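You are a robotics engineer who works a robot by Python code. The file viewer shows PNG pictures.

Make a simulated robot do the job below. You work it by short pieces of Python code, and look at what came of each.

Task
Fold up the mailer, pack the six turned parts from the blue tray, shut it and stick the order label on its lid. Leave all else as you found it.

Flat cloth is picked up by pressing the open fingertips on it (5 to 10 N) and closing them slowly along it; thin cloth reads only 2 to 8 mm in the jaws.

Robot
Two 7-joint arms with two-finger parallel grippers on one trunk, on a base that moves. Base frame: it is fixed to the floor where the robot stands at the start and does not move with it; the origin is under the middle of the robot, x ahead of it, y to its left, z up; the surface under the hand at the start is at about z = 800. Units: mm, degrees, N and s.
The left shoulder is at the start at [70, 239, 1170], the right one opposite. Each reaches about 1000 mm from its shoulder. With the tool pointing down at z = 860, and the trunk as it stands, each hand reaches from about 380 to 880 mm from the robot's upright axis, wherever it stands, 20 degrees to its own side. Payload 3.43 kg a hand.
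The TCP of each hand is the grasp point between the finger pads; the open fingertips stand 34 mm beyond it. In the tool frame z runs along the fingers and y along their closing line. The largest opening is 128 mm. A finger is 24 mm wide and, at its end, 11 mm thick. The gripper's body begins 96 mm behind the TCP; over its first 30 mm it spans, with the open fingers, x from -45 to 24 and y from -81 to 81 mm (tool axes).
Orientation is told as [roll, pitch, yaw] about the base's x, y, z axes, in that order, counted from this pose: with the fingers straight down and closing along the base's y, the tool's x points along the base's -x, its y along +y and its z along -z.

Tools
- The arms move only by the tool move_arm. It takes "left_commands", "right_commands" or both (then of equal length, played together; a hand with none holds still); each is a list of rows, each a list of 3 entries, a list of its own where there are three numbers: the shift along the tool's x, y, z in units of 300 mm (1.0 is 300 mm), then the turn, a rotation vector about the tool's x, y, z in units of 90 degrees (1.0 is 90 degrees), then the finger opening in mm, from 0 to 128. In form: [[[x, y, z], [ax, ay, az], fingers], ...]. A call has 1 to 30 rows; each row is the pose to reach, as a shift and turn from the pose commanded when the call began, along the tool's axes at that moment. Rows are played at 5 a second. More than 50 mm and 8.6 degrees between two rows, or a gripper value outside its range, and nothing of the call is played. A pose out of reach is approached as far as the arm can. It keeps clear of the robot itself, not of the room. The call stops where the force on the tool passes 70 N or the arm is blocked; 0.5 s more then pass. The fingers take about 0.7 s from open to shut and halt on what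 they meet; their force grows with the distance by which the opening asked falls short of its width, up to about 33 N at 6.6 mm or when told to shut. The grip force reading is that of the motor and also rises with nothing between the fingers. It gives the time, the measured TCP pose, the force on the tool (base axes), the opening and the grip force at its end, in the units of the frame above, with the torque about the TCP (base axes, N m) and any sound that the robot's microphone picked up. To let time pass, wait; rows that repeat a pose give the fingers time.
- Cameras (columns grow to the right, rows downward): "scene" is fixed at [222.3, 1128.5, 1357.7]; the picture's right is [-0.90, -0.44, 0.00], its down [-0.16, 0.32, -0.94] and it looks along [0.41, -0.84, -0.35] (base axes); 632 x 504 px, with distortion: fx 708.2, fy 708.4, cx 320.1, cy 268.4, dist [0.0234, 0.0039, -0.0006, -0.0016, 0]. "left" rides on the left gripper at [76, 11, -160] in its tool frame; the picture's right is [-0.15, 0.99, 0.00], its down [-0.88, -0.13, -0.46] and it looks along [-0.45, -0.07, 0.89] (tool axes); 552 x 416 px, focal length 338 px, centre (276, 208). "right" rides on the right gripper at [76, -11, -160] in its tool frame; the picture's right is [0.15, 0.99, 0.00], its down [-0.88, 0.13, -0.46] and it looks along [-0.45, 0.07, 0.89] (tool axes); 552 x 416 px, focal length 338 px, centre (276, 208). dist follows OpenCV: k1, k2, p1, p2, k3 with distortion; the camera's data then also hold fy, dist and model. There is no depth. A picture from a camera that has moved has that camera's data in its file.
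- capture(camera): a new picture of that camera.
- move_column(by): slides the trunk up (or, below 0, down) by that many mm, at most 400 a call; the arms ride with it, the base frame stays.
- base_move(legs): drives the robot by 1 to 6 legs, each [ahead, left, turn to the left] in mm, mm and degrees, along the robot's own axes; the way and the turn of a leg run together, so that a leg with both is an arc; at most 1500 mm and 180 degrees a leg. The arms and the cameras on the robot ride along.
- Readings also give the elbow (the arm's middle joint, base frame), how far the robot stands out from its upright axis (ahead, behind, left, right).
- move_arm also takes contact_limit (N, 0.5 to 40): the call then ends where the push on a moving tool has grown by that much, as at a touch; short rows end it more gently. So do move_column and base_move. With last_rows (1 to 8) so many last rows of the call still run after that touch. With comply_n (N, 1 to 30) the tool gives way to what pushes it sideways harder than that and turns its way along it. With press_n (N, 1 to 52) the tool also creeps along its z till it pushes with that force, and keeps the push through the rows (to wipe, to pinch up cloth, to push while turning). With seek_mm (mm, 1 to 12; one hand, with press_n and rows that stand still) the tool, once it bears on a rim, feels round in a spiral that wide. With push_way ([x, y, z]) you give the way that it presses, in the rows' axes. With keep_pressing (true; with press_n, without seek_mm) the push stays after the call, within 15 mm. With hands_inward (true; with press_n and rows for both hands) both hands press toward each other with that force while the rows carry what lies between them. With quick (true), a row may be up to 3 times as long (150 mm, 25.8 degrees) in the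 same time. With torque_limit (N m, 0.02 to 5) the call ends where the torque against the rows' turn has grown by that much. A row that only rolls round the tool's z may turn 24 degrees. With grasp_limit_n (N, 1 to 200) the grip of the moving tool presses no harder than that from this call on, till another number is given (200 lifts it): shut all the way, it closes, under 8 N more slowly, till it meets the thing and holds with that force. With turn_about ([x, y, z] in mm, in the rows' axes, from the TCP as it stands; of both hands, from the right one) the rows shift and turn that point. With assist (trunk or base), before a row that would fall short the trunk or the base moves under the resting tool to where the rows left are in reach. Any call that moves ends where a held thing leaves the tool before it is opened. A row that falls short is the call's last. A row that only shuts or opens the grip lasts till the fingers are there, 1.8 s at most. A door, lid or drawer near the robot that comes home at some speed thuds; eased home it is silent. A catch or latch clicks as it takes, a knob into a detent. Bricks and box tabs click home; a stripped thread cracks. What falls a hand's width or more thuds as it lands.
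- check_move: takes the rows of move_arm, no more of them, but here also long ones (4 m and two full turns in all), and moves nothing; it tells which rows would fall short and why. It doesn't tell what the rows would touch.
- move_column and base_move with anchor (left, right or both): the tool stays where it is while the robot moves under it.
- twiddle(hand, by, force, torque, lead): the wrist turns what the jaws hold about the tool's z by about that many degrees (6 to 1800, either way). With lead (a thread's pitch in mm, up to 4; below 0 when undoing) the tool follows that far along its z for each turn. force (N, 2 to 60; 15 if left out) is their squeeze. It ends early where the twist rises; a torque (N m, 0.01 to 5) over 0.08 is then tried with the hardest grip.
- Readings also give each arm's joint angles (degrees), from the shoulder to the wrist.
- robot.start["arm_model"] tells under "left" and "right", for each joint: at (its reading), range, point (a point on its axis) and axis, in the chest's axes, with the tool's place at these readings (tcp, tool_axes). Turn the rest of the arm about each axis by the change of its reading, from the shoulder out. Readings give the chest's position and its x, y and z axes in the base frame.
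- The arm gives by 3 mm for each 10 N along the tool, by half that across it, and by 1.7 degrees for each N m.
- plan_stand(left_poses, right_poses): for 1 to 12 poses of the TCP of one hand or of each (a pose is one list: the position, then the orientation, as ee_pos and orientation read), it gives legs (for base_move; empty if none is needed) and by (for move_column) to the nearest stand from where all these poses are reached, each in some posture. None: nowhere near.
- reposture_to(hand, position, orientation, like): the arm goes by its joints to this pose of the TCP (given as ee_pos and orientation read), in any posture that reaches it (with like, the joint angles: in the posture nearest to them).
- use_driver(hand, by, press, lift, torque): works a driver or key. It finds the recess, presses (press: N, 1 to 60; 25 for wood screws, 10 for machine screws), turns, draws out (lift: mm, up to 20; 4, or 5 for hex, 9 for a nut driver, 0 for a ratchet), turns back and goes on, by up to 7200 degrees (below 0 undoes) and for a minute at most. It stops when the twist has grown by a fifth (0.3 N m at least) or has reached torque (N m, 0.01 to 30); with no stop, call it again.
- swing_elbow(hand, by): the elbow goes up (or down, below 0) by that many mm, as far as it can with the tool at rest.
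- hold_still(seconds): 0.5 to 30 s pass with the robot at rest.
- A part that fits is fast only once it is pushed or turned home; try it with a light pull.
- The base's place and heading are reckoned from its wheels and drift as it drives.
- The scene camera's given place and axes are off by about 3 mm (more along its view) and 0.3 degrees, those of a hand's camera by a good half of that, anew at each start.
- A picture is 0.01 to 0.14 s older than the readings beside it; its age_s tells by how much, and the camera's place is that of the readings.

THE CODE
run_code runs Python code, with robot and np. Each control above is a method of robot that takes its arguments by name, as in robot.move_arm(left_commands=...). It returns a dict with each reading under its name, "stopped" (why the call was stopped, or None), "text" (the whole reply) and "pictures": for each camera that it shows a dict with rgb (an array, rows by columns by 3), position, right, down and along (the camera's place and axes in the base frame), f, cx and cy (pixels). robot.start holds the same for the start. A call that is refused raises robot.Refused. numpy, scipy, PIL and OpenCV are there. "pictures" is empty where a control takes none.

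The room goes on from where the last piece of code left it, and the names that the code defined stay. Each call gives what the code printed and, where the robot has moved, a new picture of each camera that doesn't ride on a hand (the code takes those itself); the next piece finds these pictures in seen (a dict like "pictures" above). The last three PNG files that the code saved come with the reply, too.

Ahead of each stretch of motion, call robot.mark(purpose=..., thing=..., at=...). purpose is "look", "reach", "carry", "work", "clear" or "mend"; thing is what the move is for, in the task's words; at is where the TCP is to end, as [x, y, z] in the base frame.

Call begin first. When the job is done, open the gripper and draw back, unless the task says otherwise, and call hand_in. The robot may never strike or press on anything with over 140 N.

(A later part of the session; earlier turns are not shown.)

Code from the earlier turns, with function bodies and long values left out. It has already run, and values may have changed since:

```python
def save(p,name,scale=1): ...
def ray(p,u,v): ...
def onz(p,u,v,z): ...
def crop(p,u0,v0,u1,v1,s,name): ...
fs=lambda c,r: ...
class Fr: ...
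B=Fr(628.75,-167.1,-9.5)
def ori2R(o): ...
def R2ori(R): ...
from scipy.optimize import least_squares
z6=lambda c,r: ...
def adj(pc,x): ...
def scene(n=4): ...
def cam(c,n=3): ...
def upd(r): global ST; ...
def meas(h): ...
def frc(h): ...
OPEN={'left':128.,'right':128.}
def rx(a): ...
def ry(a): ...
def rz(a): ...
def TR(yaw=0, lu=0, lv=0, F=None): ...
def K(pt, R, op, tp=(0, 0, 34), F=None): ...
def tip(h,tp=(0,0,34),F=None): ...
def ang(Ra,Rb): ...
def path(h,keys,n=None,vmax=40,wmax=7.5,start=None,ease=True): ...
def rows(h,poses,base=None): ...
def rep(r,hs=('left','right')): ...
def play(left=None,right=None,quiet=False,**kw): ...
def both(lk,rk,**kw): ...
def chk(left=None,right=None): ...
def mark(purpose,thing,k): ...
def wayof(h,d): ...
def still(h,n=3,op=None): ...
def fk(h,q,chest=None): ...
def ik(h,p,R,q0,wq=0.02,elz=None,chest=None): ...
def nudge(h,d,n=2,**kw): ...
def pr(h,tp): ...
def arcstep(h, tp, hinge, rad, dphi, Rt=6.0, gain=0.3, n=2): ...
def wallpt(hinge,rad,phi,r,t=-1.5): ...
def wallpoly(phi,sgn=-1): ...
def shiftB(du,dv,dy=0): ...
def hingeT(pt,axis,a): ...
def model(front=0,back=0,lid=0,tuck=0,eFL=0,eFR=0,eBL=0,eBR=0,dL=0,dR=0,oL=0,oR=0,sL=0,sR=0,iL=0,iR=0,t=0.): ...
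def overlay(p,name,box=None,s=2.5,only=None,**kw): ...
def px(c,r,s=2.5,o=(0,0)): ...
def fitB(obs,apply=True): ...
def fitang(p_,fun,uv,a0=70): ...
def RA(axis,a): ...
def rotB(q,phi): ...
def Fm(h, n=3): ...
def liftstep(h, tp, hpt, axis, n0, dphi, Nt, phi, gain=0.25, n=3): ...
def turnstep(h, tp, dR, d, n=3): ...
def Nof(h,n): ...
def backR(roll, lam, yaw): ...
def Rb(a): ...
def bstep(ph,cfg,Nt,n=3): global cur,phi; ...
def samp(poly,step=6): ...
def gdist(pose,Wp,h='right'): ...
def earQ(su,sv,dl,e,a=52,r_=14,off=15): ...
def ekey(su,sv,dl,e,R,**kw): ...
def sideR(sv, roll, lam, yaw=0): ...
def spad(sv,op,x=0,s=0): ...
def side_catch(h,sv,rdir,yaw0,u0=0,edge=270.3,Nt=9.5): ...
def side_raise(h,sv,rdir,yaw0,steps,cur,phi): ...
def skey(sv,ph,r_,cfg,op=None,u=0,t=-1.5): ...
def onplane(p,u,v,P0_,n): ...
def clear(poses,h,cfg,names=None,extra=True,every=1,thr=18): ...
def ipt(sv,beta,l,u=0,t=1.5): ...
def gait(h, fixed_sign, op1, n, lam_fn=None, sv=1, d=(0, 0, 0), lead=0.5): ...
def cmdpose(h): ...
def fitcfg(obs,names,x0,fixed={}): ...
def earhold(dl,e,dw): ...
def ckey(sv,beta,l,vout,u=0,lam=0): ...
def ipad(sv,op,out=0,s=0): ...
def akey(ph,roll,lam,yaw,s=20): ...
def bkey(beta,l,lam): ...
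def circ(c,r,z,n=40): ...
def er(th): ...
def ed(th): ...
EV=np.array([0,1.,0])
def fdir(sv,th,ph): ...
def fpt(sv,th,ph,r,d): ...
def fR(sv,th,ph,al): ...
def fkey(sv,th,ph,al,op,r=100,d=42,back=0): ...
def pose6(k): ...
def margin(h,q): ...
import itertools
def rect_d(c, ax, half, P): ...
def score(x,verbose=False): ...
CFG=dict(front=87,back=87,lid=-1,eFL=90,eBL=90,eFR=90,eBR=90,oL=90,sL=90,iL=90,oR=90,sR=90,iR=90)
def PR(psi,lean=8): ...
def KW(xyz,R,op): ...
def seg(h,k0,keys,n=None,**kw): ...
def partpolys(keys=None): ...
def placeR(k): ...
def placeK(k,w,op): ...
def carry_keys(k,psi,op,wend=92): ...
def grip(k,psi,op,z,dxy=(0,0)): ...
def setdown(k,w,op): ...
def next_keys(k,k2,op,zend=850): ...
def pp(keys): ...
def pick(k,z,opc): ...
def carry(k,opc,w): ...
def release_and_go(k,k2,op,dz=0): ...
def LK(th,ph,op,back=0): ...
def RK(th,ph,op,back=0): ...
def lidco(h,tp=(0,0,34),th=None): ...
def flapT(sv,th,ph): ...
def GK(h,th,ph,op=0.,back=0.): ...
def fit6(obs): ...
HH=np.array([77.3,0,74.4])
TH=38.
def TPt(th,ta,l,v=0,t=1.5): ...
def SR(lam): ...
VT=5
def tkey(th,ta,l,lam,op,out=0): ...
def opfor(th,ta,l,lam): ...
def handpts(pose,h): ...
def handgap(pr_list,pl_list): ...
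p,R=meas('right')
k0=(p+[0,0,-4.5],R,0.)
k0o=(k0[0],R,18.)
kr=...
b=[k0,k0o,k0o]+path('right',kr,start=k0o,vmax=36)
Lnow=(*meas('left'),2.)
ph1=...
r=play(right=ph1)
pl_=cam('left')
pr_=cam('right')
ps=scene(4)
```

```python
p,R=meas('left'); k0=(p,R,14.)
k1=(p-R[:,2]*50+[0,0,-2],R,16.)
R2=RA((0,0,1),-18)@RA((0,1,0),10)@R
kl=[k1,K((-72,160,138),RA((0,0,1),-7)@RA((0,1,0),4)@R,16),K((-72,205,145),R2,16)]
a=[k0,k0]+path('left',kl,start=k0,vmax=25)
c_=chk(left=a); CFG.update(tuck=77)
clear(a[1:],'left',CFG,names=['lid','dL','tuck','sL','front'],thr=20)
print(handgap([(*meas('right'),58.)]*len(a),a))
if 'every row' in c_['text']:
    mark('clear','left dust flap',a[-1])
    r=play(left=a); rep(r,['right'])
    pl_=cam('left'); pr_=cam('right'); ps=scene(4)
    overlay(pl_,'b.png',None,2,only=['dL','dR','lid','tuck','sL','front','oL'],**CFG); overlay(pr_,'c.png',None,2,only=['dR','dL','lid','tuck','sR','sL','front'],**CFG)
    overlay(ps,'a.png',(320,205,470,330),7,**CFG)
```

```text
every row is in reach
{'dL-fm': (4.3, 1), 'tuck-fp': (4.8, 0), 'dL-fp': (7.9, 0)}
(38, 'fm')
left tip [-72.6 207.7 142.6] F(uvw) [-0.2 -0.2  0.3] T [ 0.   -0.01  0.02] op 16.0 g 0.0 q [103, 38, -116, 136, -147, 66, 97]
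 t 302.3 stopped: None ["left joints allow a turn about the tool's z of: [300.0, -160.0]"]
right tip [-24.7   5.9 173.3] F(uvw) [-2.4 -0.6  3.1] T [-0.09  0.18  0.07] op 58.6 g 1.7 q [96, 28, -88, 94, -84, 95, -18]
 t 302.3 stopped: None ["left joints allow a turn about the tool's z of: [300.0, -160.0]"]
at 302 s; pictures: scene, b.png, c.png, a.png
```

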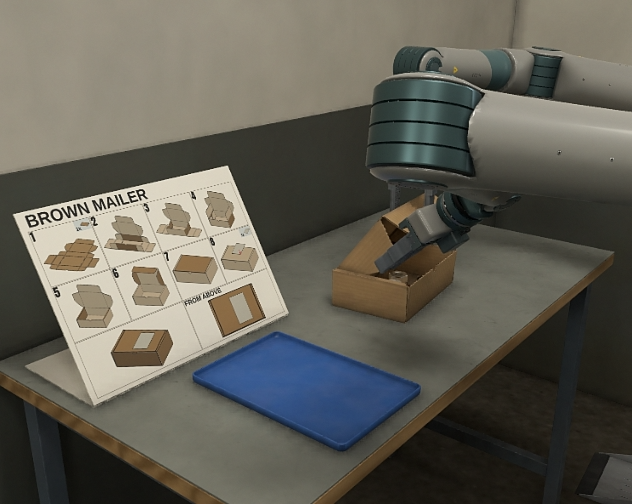

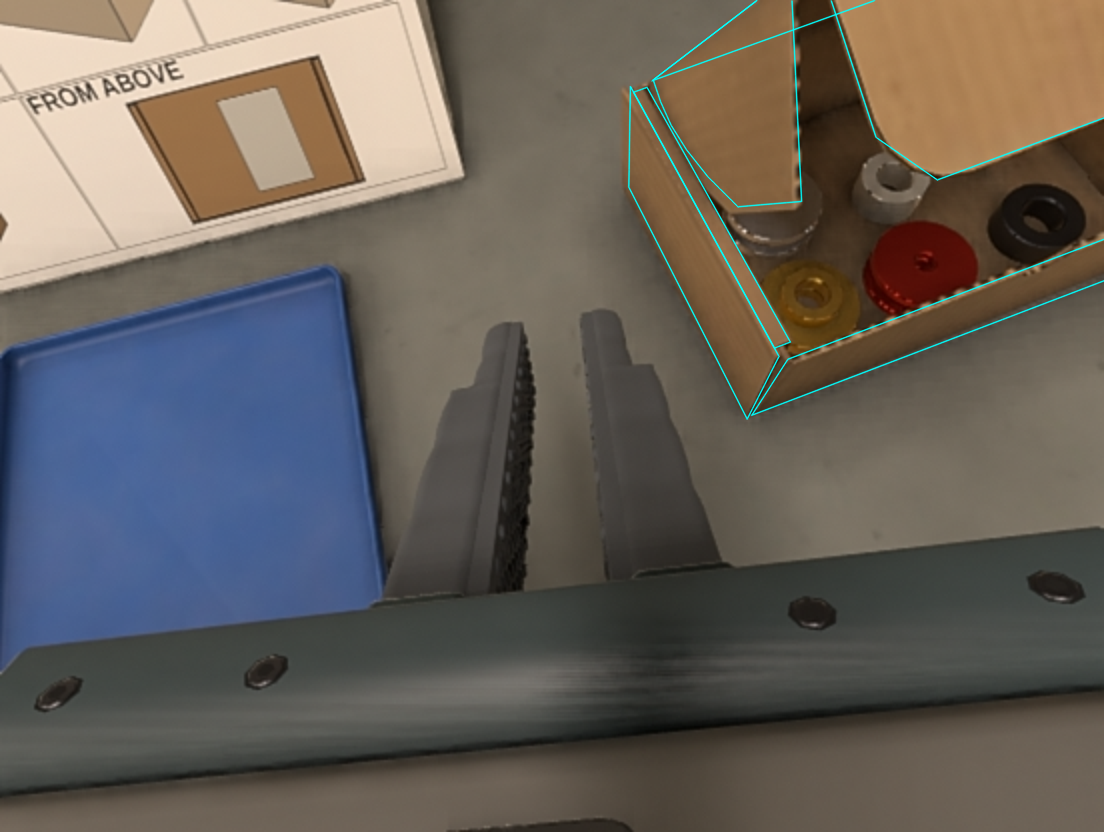

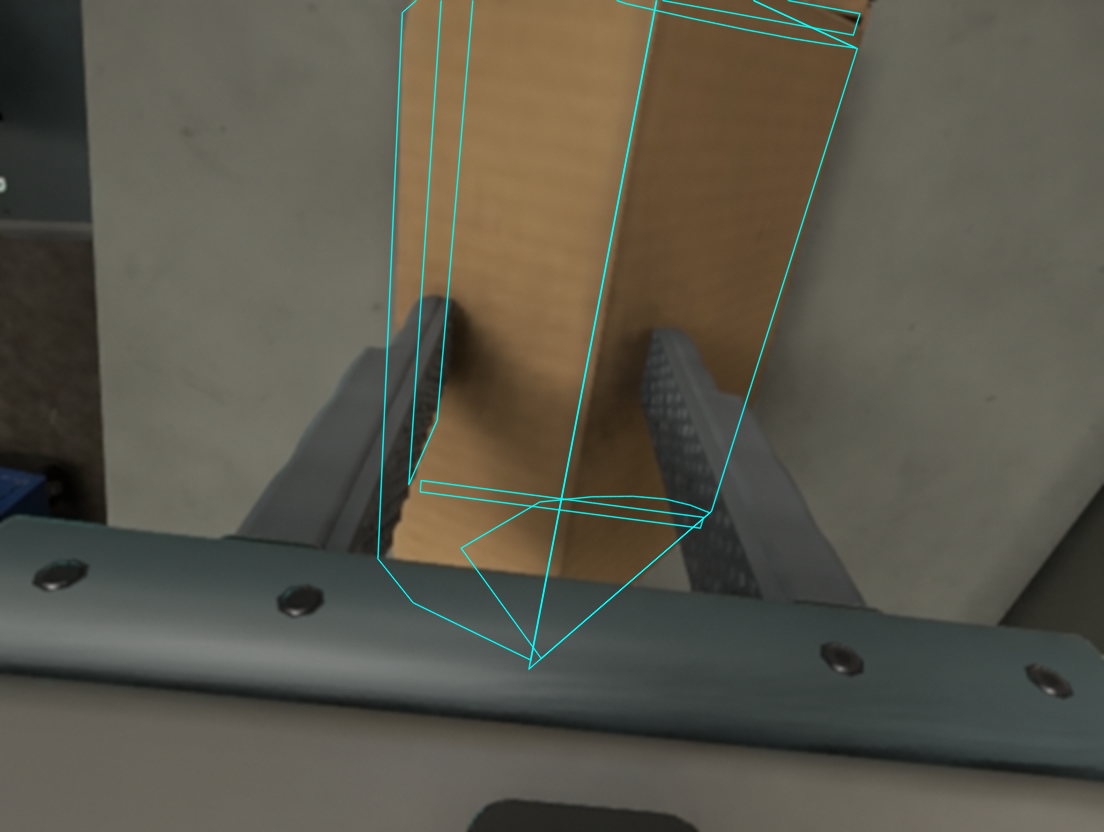

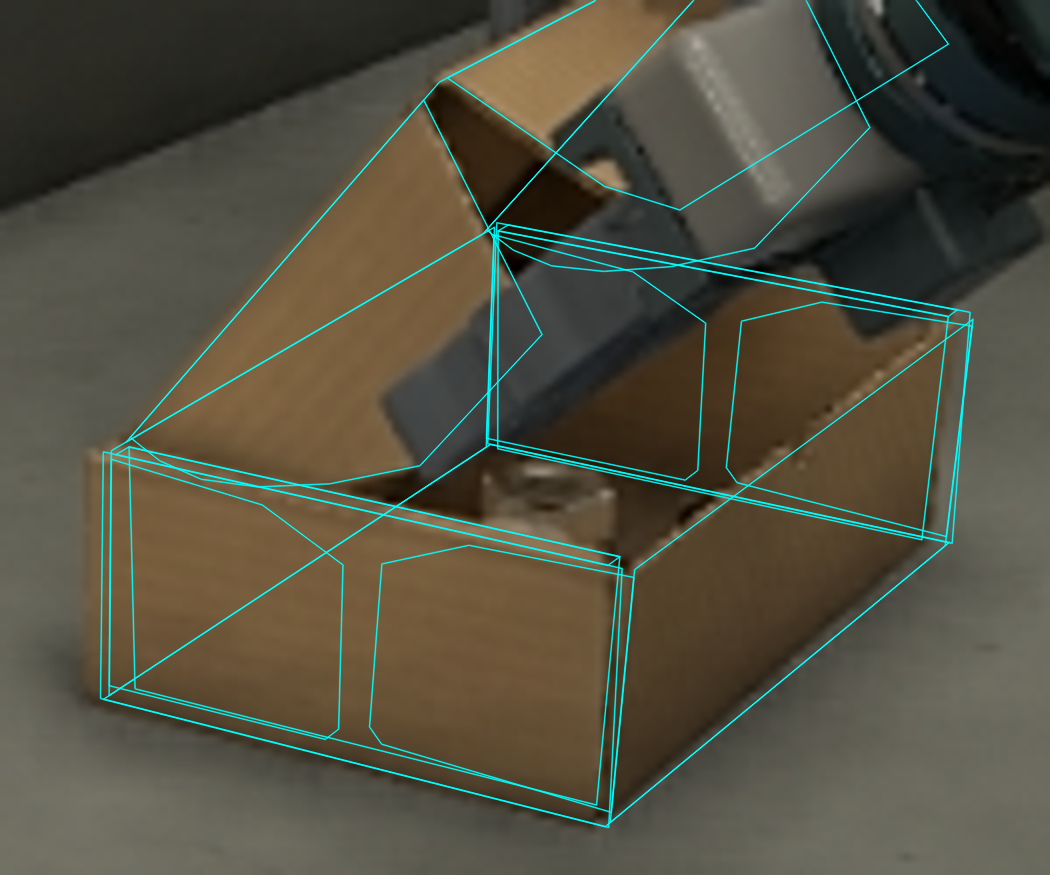

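```python
shiftB(1.8,0); HH=np.array([76.8,0,74.4])
st=[(40,83,2),(43,87,5),(47,92,8),(51,97,12),(55,101,15),(58,104,18),(60,106,20)]
ph2=[tkey(th,ta,44,lam,opfor(th,ta,44,lam)-2.5) for th,ta,lam in st]
print([round(k[2],1) for k in ph2], TPt(60,106,67.5,t=1.4))
c_=chk(right=ph2)
if 'every row' in c_['text']:
    mark('work','tuck flap of the lid',ph2[-1])
    r=play(right=ph2)
    CFG.update(lid=60.2,tuck=106,dL=89,dR=89)
    pl_=cam('left'); pr_=cam('right'); ps=scene(4)
    overlay(pl_,'b.png',(250,0,552,240),3.6,only=['dL','dR','lid','tuck','sL','front','oL'],**CFG); overlay(pr_,'c.png',None,2,only=['dR','dL','lid','tuck','sR','sL','front'],**CFG)
    overlay(ps,'a.png',(320,205,470,330),7,**CFG)
```

```text
B [ 654.5 -129.3  800. ] -6.56
[54.6, 55.1, 56.1, 55.9, 56.2, 55.7, 55.2] [-70.35893984   0.          83.99372913]
every row is in reach
right tip [-41.    5.2 119.6] F(uvw) [-3.2 -0.5  3.2] T [-0.03  0.07  0.05] op 55.2 g 2.3 q [92, 32, -93, 116, -110, 87, 1]
 t 304.1 stopped: None ["right joints allow a turn about the tool's z of: [180.0, -180.0]"]
at 304 s; pictures: scene, b.png, c.png, a.png
```

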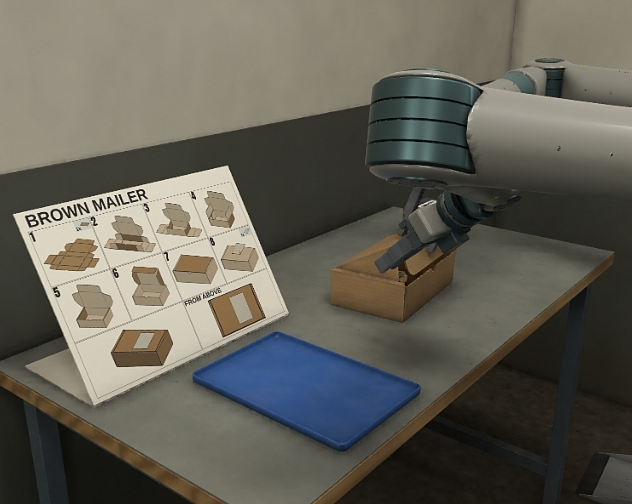

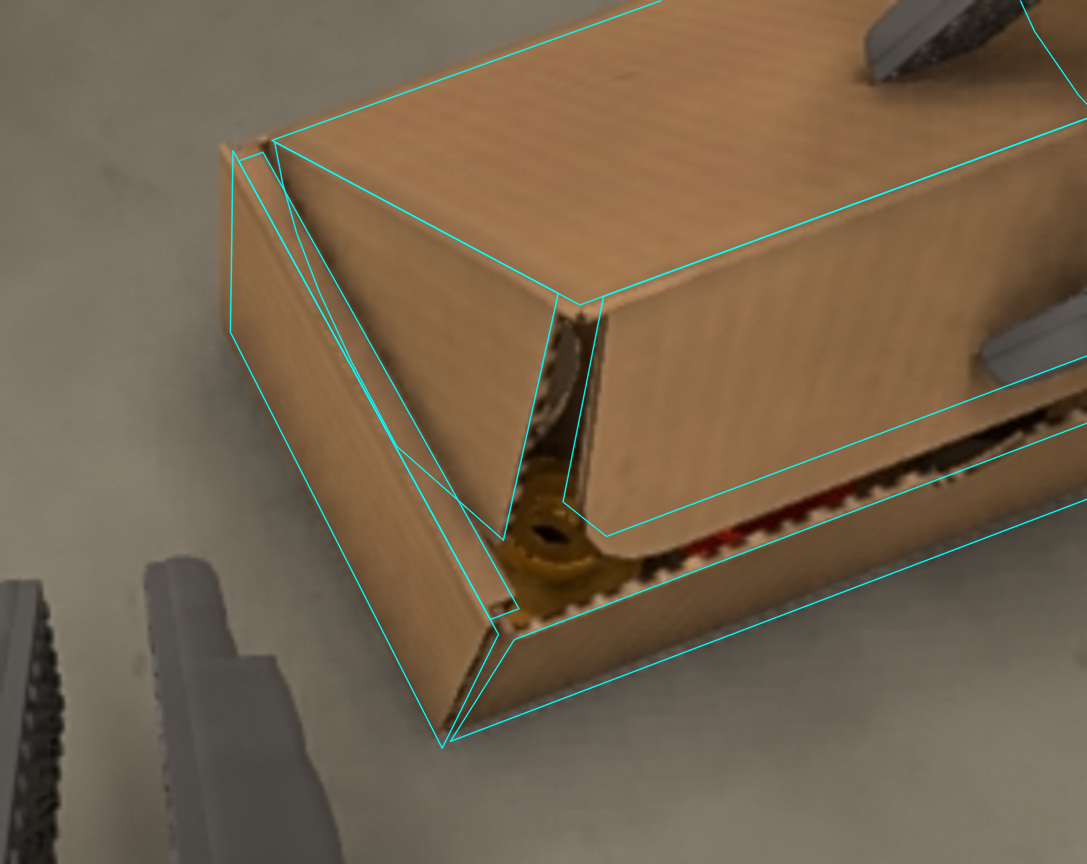

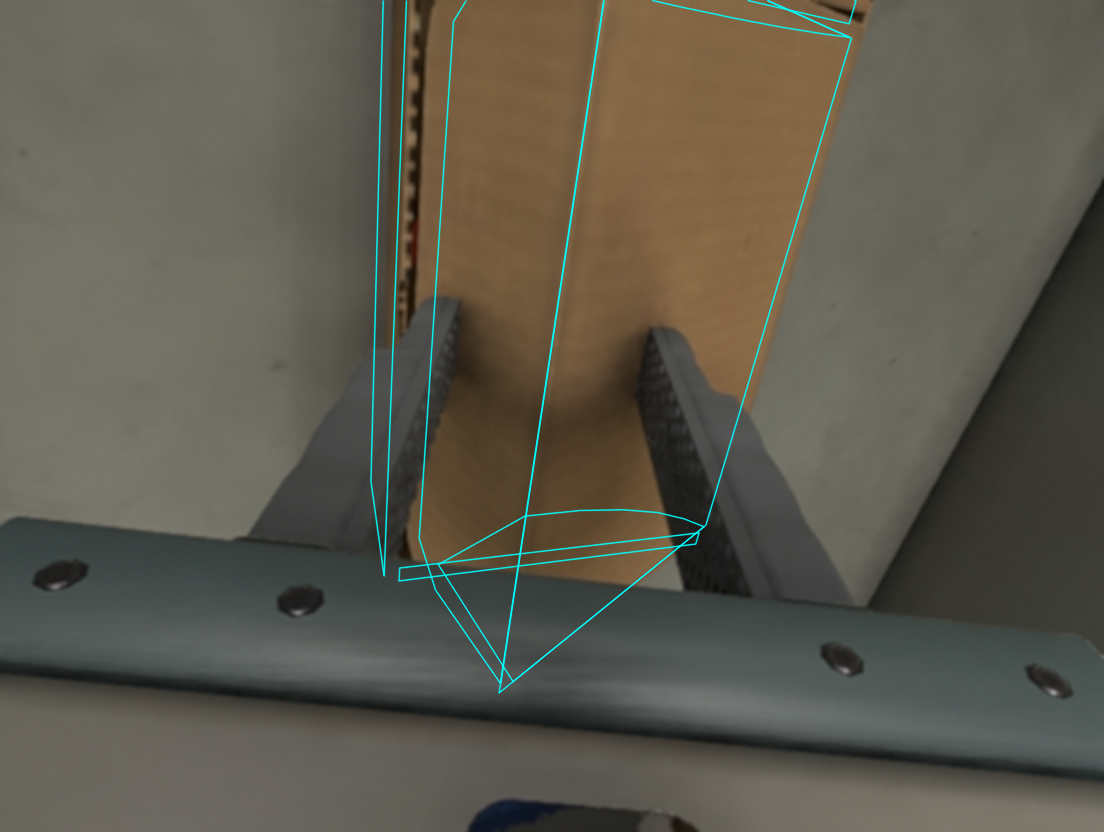

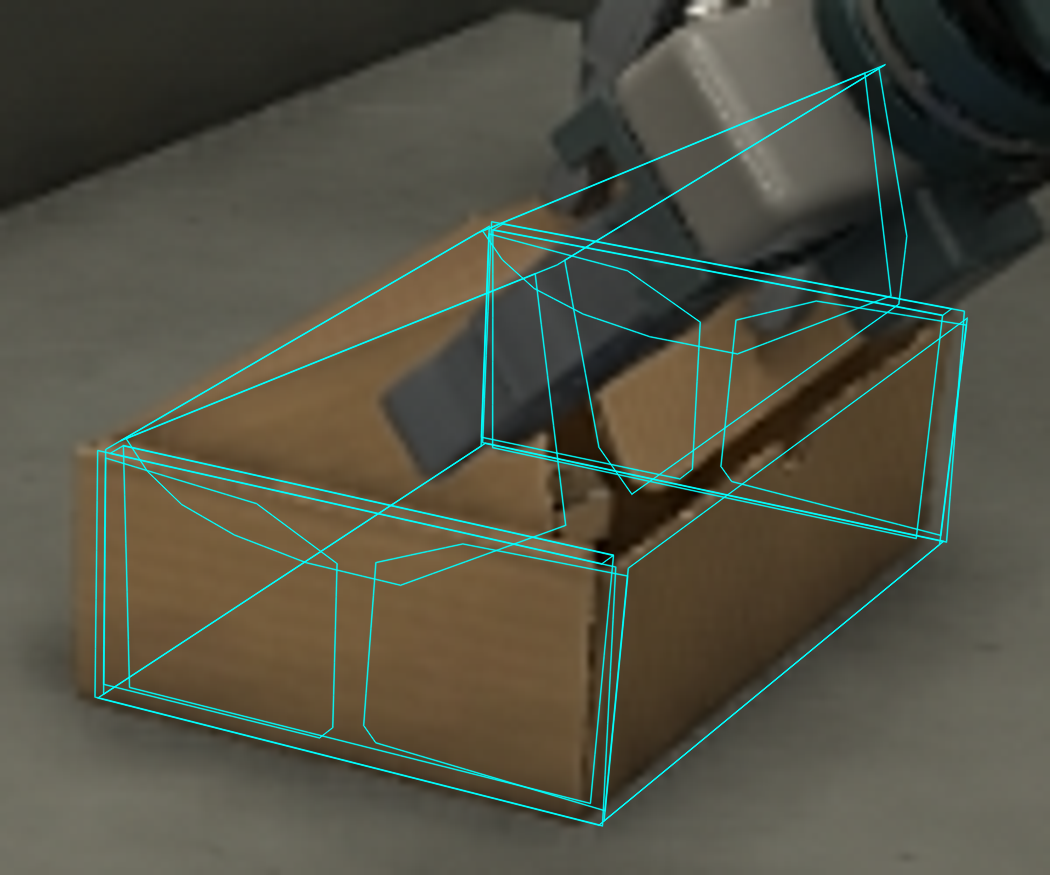

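```python
def edgefit(obs,x0):
    # line along v with small slope: unknown u,w ; obs (pic,px)
    def f(x):
        out=[]
        for p_,uv in obs:
            d=B.R.T@ray(p_,*uv); c=B.L(p_['position']); n=np.cross(d,EV); n/=np.linalg.norm(n)
            out.append((np.array([x[0],0,x[1]])-c)@n)
        return np.array(out)
    s=least_squares(f,x0); return s.x.round(1),s.fun.round(1)
lo_=(250,0)
print('tuck edge',edgefit([(pl_,px(660,551,3.6,lo_)),(pl_,px(1080,391,3.6,lo_)),(pr_,px(433,10,2)),(pr_,px(416,295,2))],[-75,85]))
print('wall top',edgefit([(pl_,px(600,598,3.6,lo_)),(pl_,px(850,503,3.6,lo_)),(pr_,px(416,10,2)),(pr_,px(407,200,2))],[-77,74]))
print('crease',edgefit([(pl_,px(620,303,3.6,lo_)),(pl_,px(1080,133,3.6,lo_)),(pr_,px(609,10,2)),(pr_,px(568,290,2))],[-52,148]))
for c in [(600,598),(850,503)]: print(B.L(onz(pl_,*px(*c,3.6,lo_),874)).round(1))
print(tip('right',(0,-27.6,34)).round(1),tip('right',(0,27.6,34)).round(1))
crop(pl_,380,60,552,200,7,'b.png'); crop(pr_,170,0,350,200,5,'c.png')
```

```text
tuck edge (array([-72.7,  74.1]), array([ 0.2, -0.2, -0.3,  0.2]))
wall top (array([-76.4,  68.7]), array([ 0.1, -0.1, -0.1,  0.1]))
crease (array([-39.7, 125. ]), array([ 0.1, -0. ,  0.3, -0.4]))
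[-78.3  93.6  74. ]
[-78.2  31.8  74. ]
[-66.9   5.3 110.1] [-15.   5. 129.]
at 304 s; pictures: b.png, c.png
```

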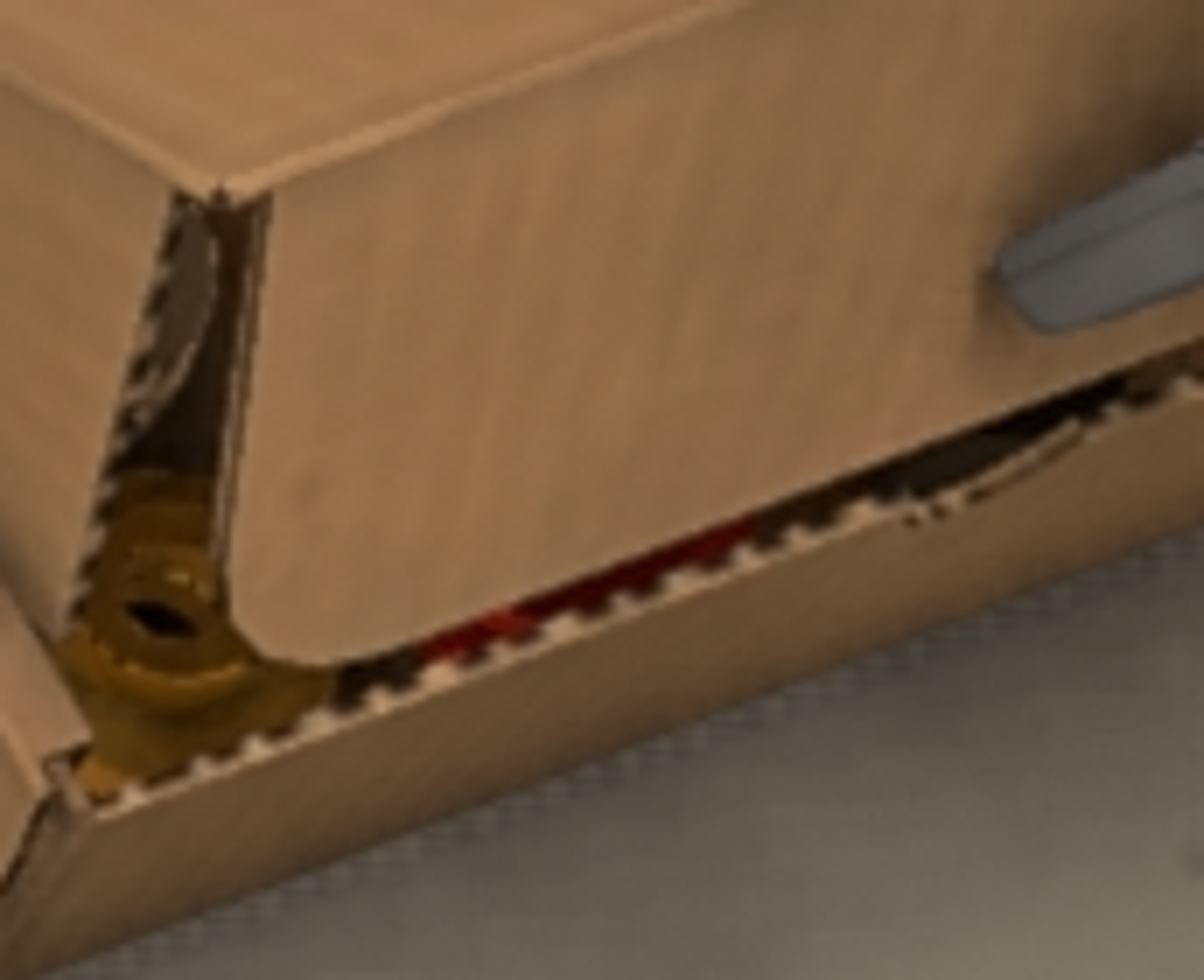

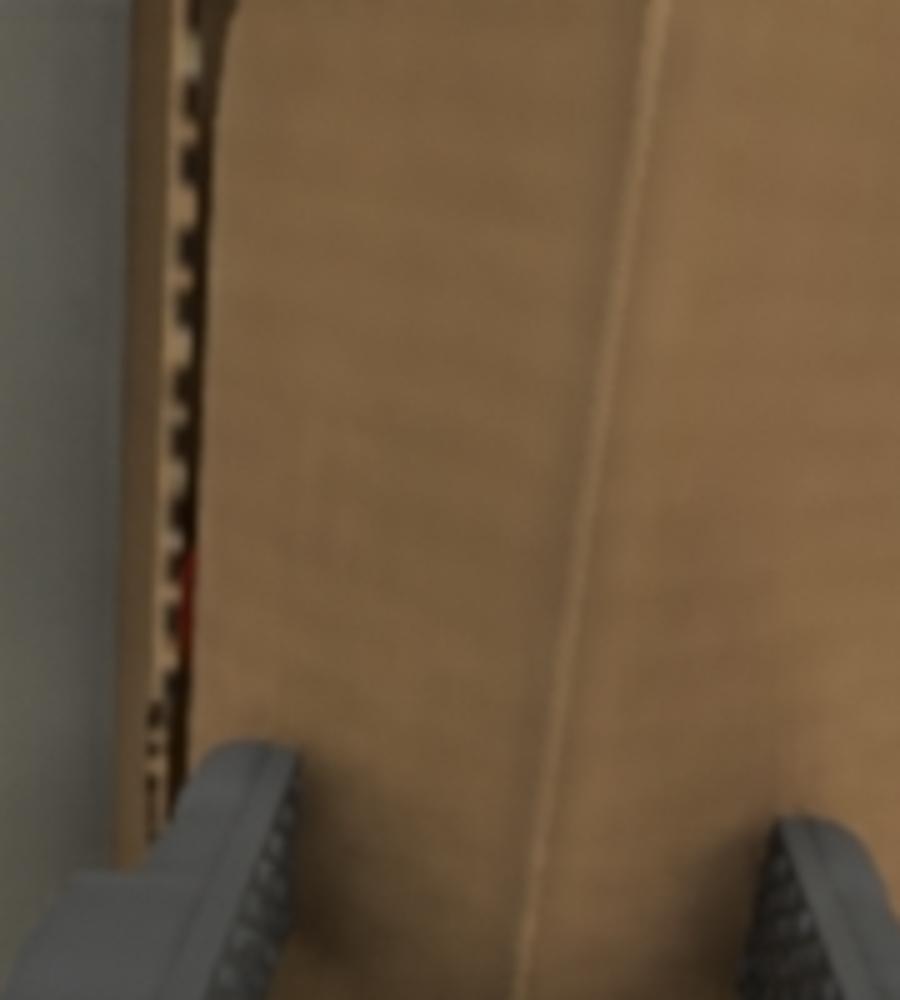

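```python
p,R=cmdpose('right'); op0=OPEN['right']; yv=R[:,1]
ks=[(p+yv*d/2+B.R@np.array([e,0,f]),R,op0-d) for d,e,f in [(3.2,0.3,-0.5),(6.5,0.6,-1.5),(6.5,0.6,-1.5)]]
r=play(right=ks)
pl_=cam('left'); pr_=cam('right'); ps=scene(4)
crop(pl_,380,60,552,200,7,'b.png'); crop(pr_,170,0,350,200,5,'c.png'); crop(ps,380,240,470,325,11,'a.png')
```

```text
right tip [-38.2   4.5 119.1] F(uvw) [-2.6  0.8  1.7] T [0.   0.06 0.01] op 48.1 g 2.1 q [92, 32, -93, 116, -110, 87, 1]
 t 305.1 stopped: stopped in row 3 (right hand): the held thing left the tool; the commanded pose is now the measured one ["right joints allow a turn about the tool's z of: [180.0, -180.0]", 'stopped in row 3 (right hand): the held thing left the tool; the commanded pose is now the measured one']
at 305 s; pictures: scene, b.png, c.png, a.png
```

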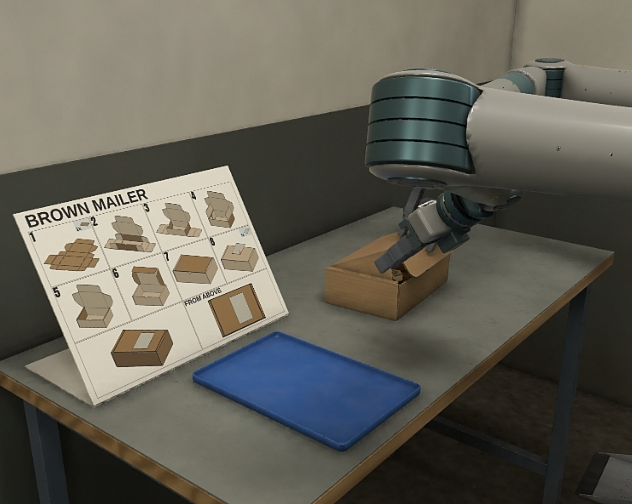

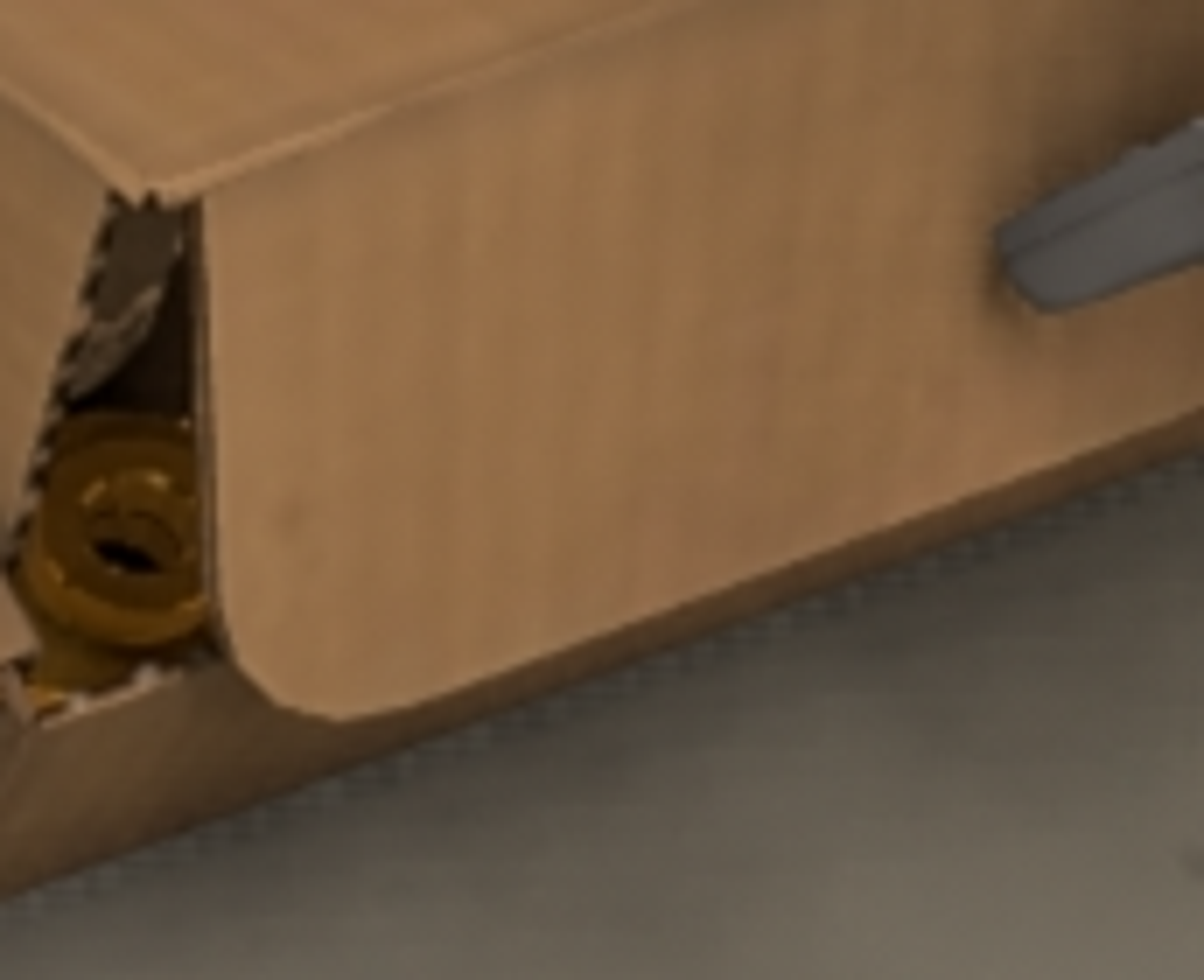

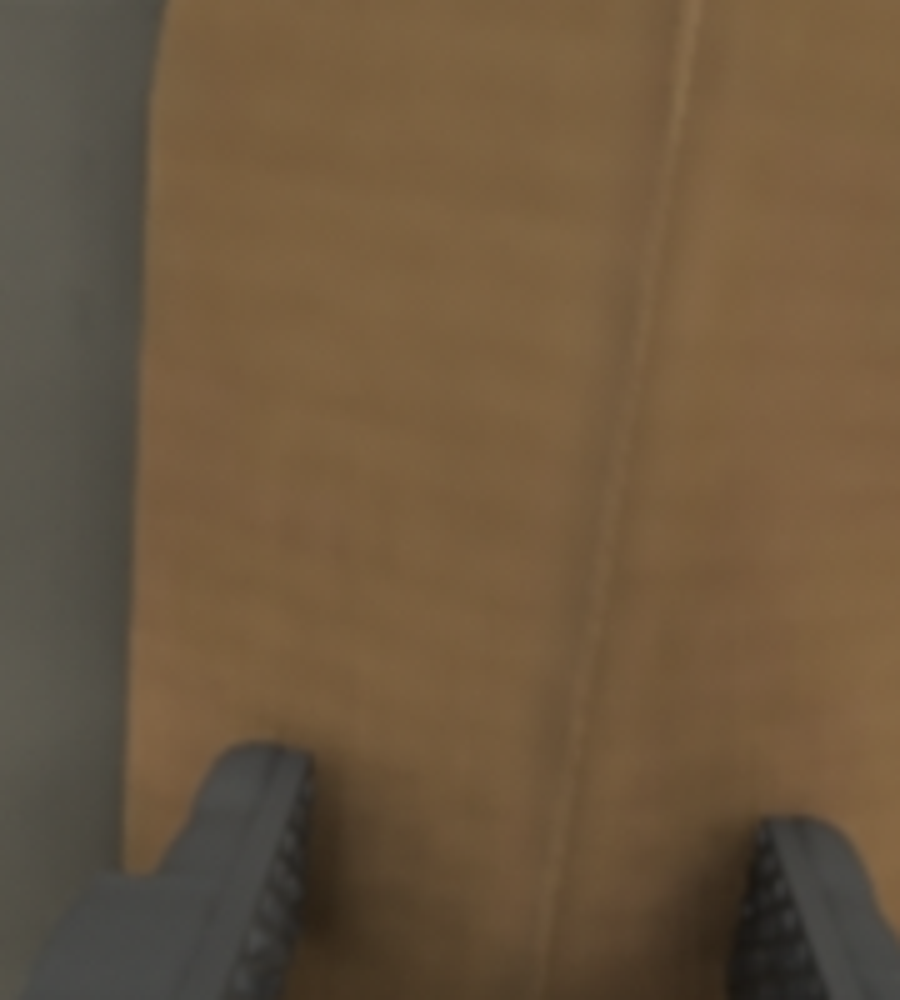

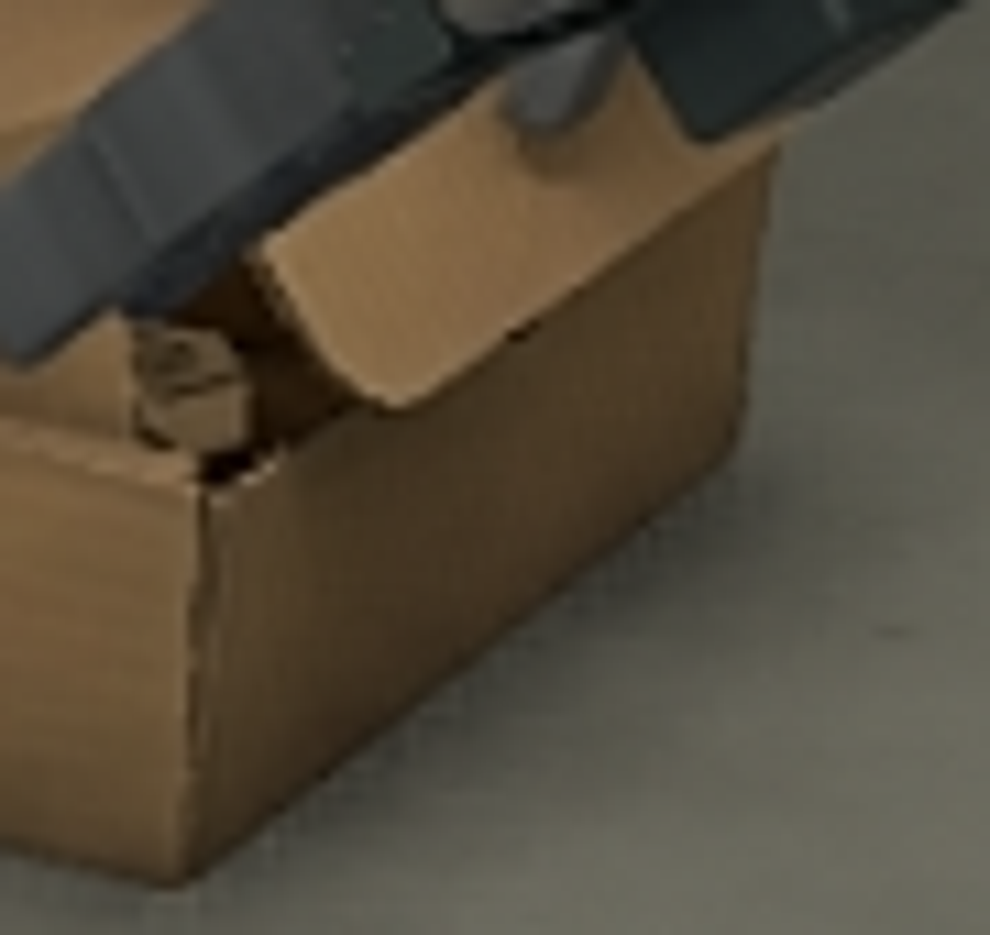

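```python
ps=scene(6); crop(ps,315,225,465,330,7.5,'a.png'); crop(pl_,270,0,552,220,4,'b.png'); save(pr_,'c.png',2)
```

```text
at 305 s; pictures: a.png, b.png, c.png
```

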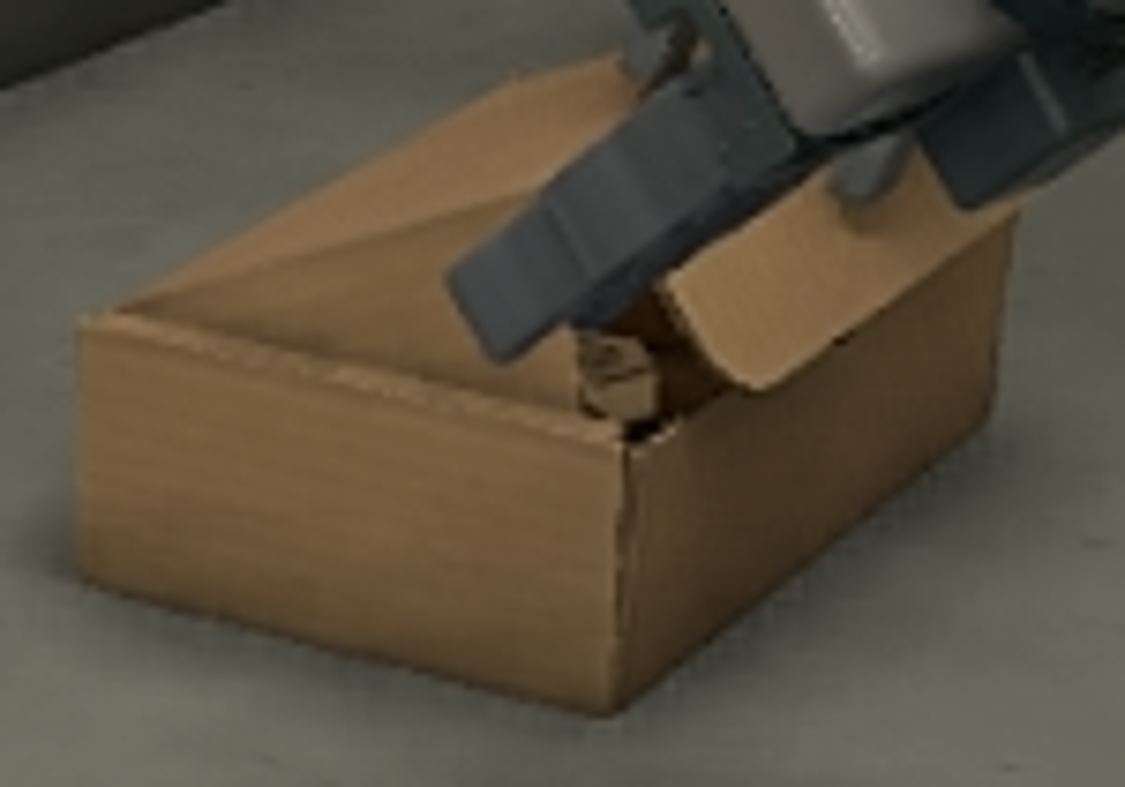

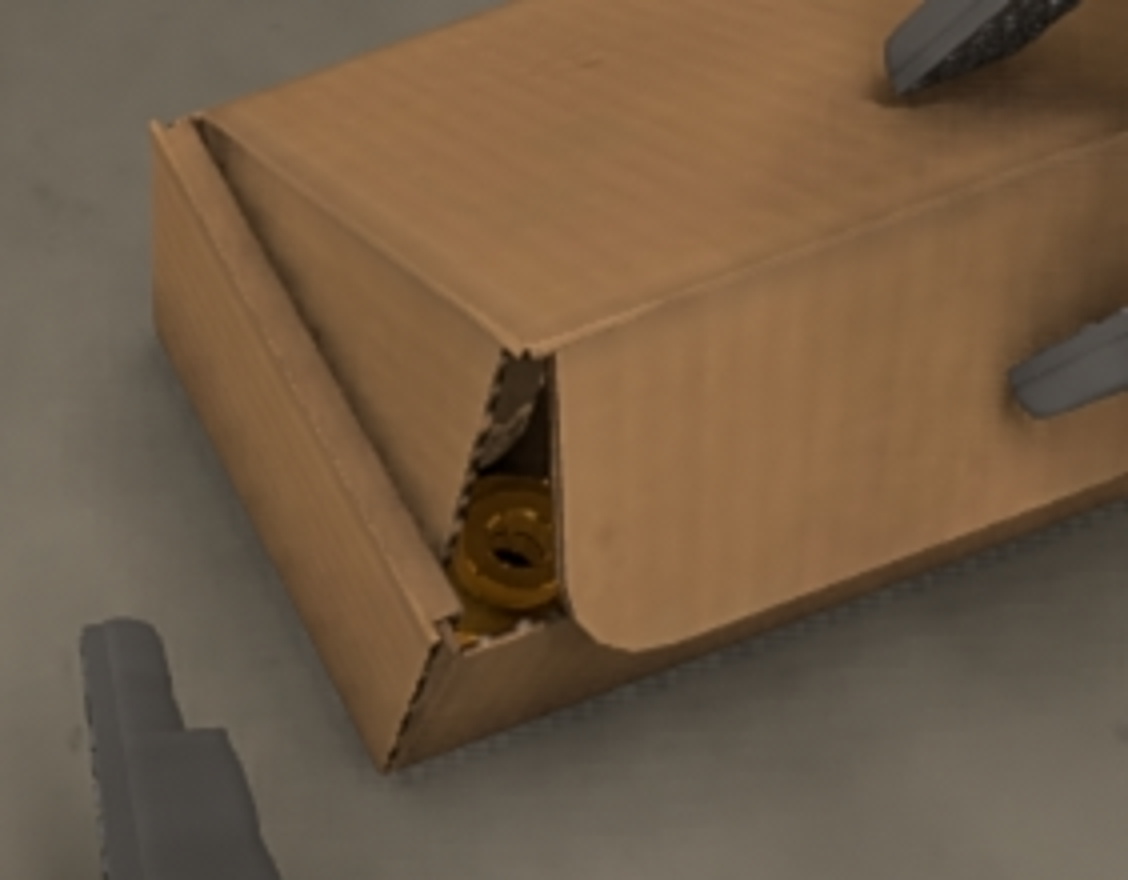

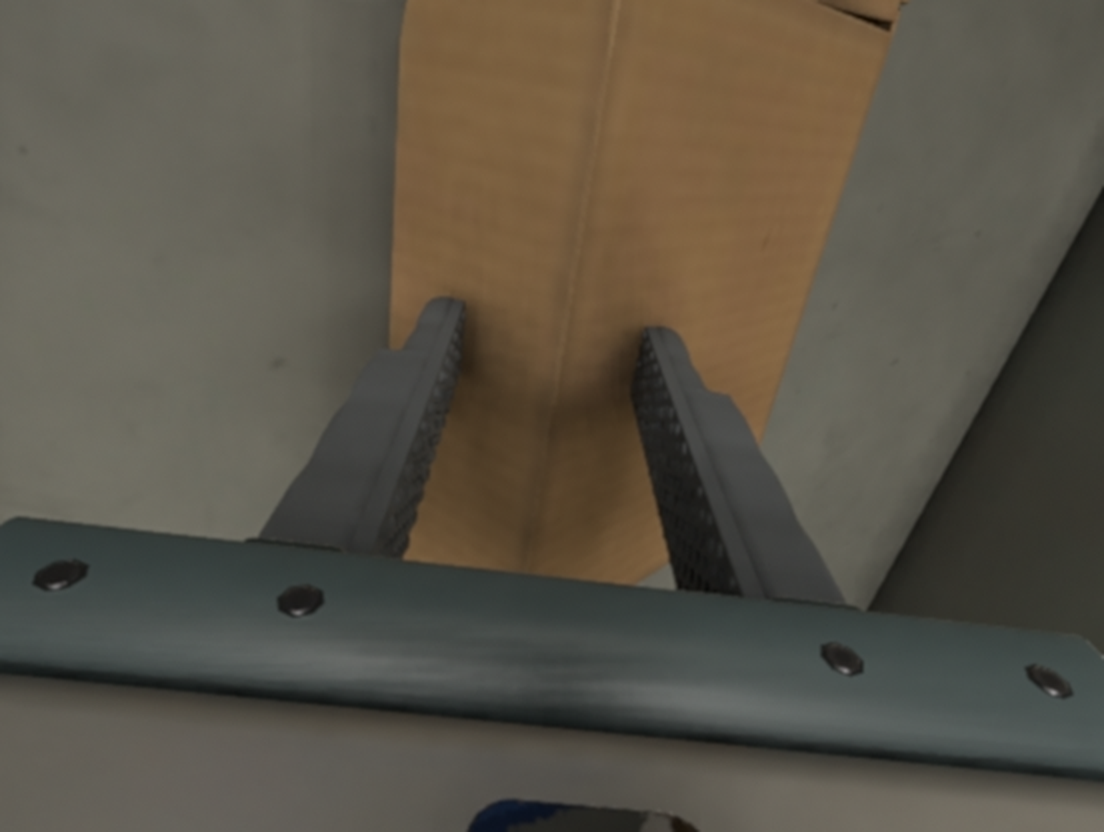

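```python
so=(315,225); lo_=(270,0)
obS=[(ps,q_,px(*c,7.5,so)) for q_,c in [((78,120,1),(80,583)),((-78,120,1),(607,716)),((78,120,74.8),(78,322)),((-78,120,74.8),(620,447)),((-78.4,-115.5,1),(992,420))]]
obL=[(pl_,q_,px(*c,4,lo_)) for q_,c in [((78,120,1),(155,325)),((-78,120,1),(385,772)),((78,120,74.8),(151,125)),((-78,120,74.8),(432,640))]]
fitB(obS,False); fitB(obL,False); fitB(obS+obL)
print('front top',B.L(onz(pl_,*px(467,648,4,lo_),874)).round(1),'hinge',B.L(onz(pl_,*px(203,121,4,lo_),875)).round(1),B.L(onz(pr_,*px(891,30,2),875)).round(1))
c=fitcfg([(pl_,'lid',1,px(527,352,4,lo_)),(pl_,'tuck',2,px(628,660,4,lo_)),(ps,'tuck',2,px(760,393,7.5,so))],['lid','tuck'],[60,85],dict(back=91))
CFG.update(back=91,**c)
overlay(pl_,'b.png',(250,0,552,240),3.6,only=['dL','lid','tuck','sL','front','oL'],**CFG); overlay(pr_,'c.png',None,2,only=['dL','lid','tuck','sL','front'],**CFG)
overlay(ps,'a.png',(315,225,465,330),7,**CFG)
m=model(**CFG); print(m['tuck'].round(1))
print(tip('right',(0,-24,34)).round(1),tip('right',(0,24,34)).round(1))
```

```text
shift [17.9 -0.5  0. ] dyaw -0.56 res [-0.5, -0.2, 0.3, 0.6, -0.1, -0.5, 0.3, -0.5, -0.0, 0.4]
shift [16.8 -1.   0. ] dyaw 0.02 res [-0.4, 0.8, -1.0, 0.9, 0.2, -1.0, 0.8, -0.6]
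shift [17.2 -0.9  0. ] dyaw -0.01 res [0.1, 0.1, 1.5, 0.6, 0.6, -0.3, 1.4, -0.5, 0.0, 0.2, -0.6, 0.5, -1.4, 0.5, -0.1, -1.3, 0.3, -1.0]
B [ 671.5 -132.1  800. ] -6.58
front top [-82.8 114.7  74. ] hinge [ 71.8 108.7  75. ] [ 74.8 113.2  75. ]
{'lid': np.float64(64.7), 'tuck': np.float64(79.0)} res [-1.0, -0.1, 0.1, -0.5, 0.8, 0.9]
[[ -60.5  103.   135.8]
 [ -89.7  103.    94.6]
 [ -99.5   90.    80.7]
 [ -99.5  -90.    80.7]
 [ -89.7 -103.    94.6]
 [ -60.5 -103.   135.8]
 [ -60.5  103.   135.8]]
[-78.    5.4 111. ] [-32.9   5.3 127.2]
at 305 s; pictures: b.png, c.png, a.png
```

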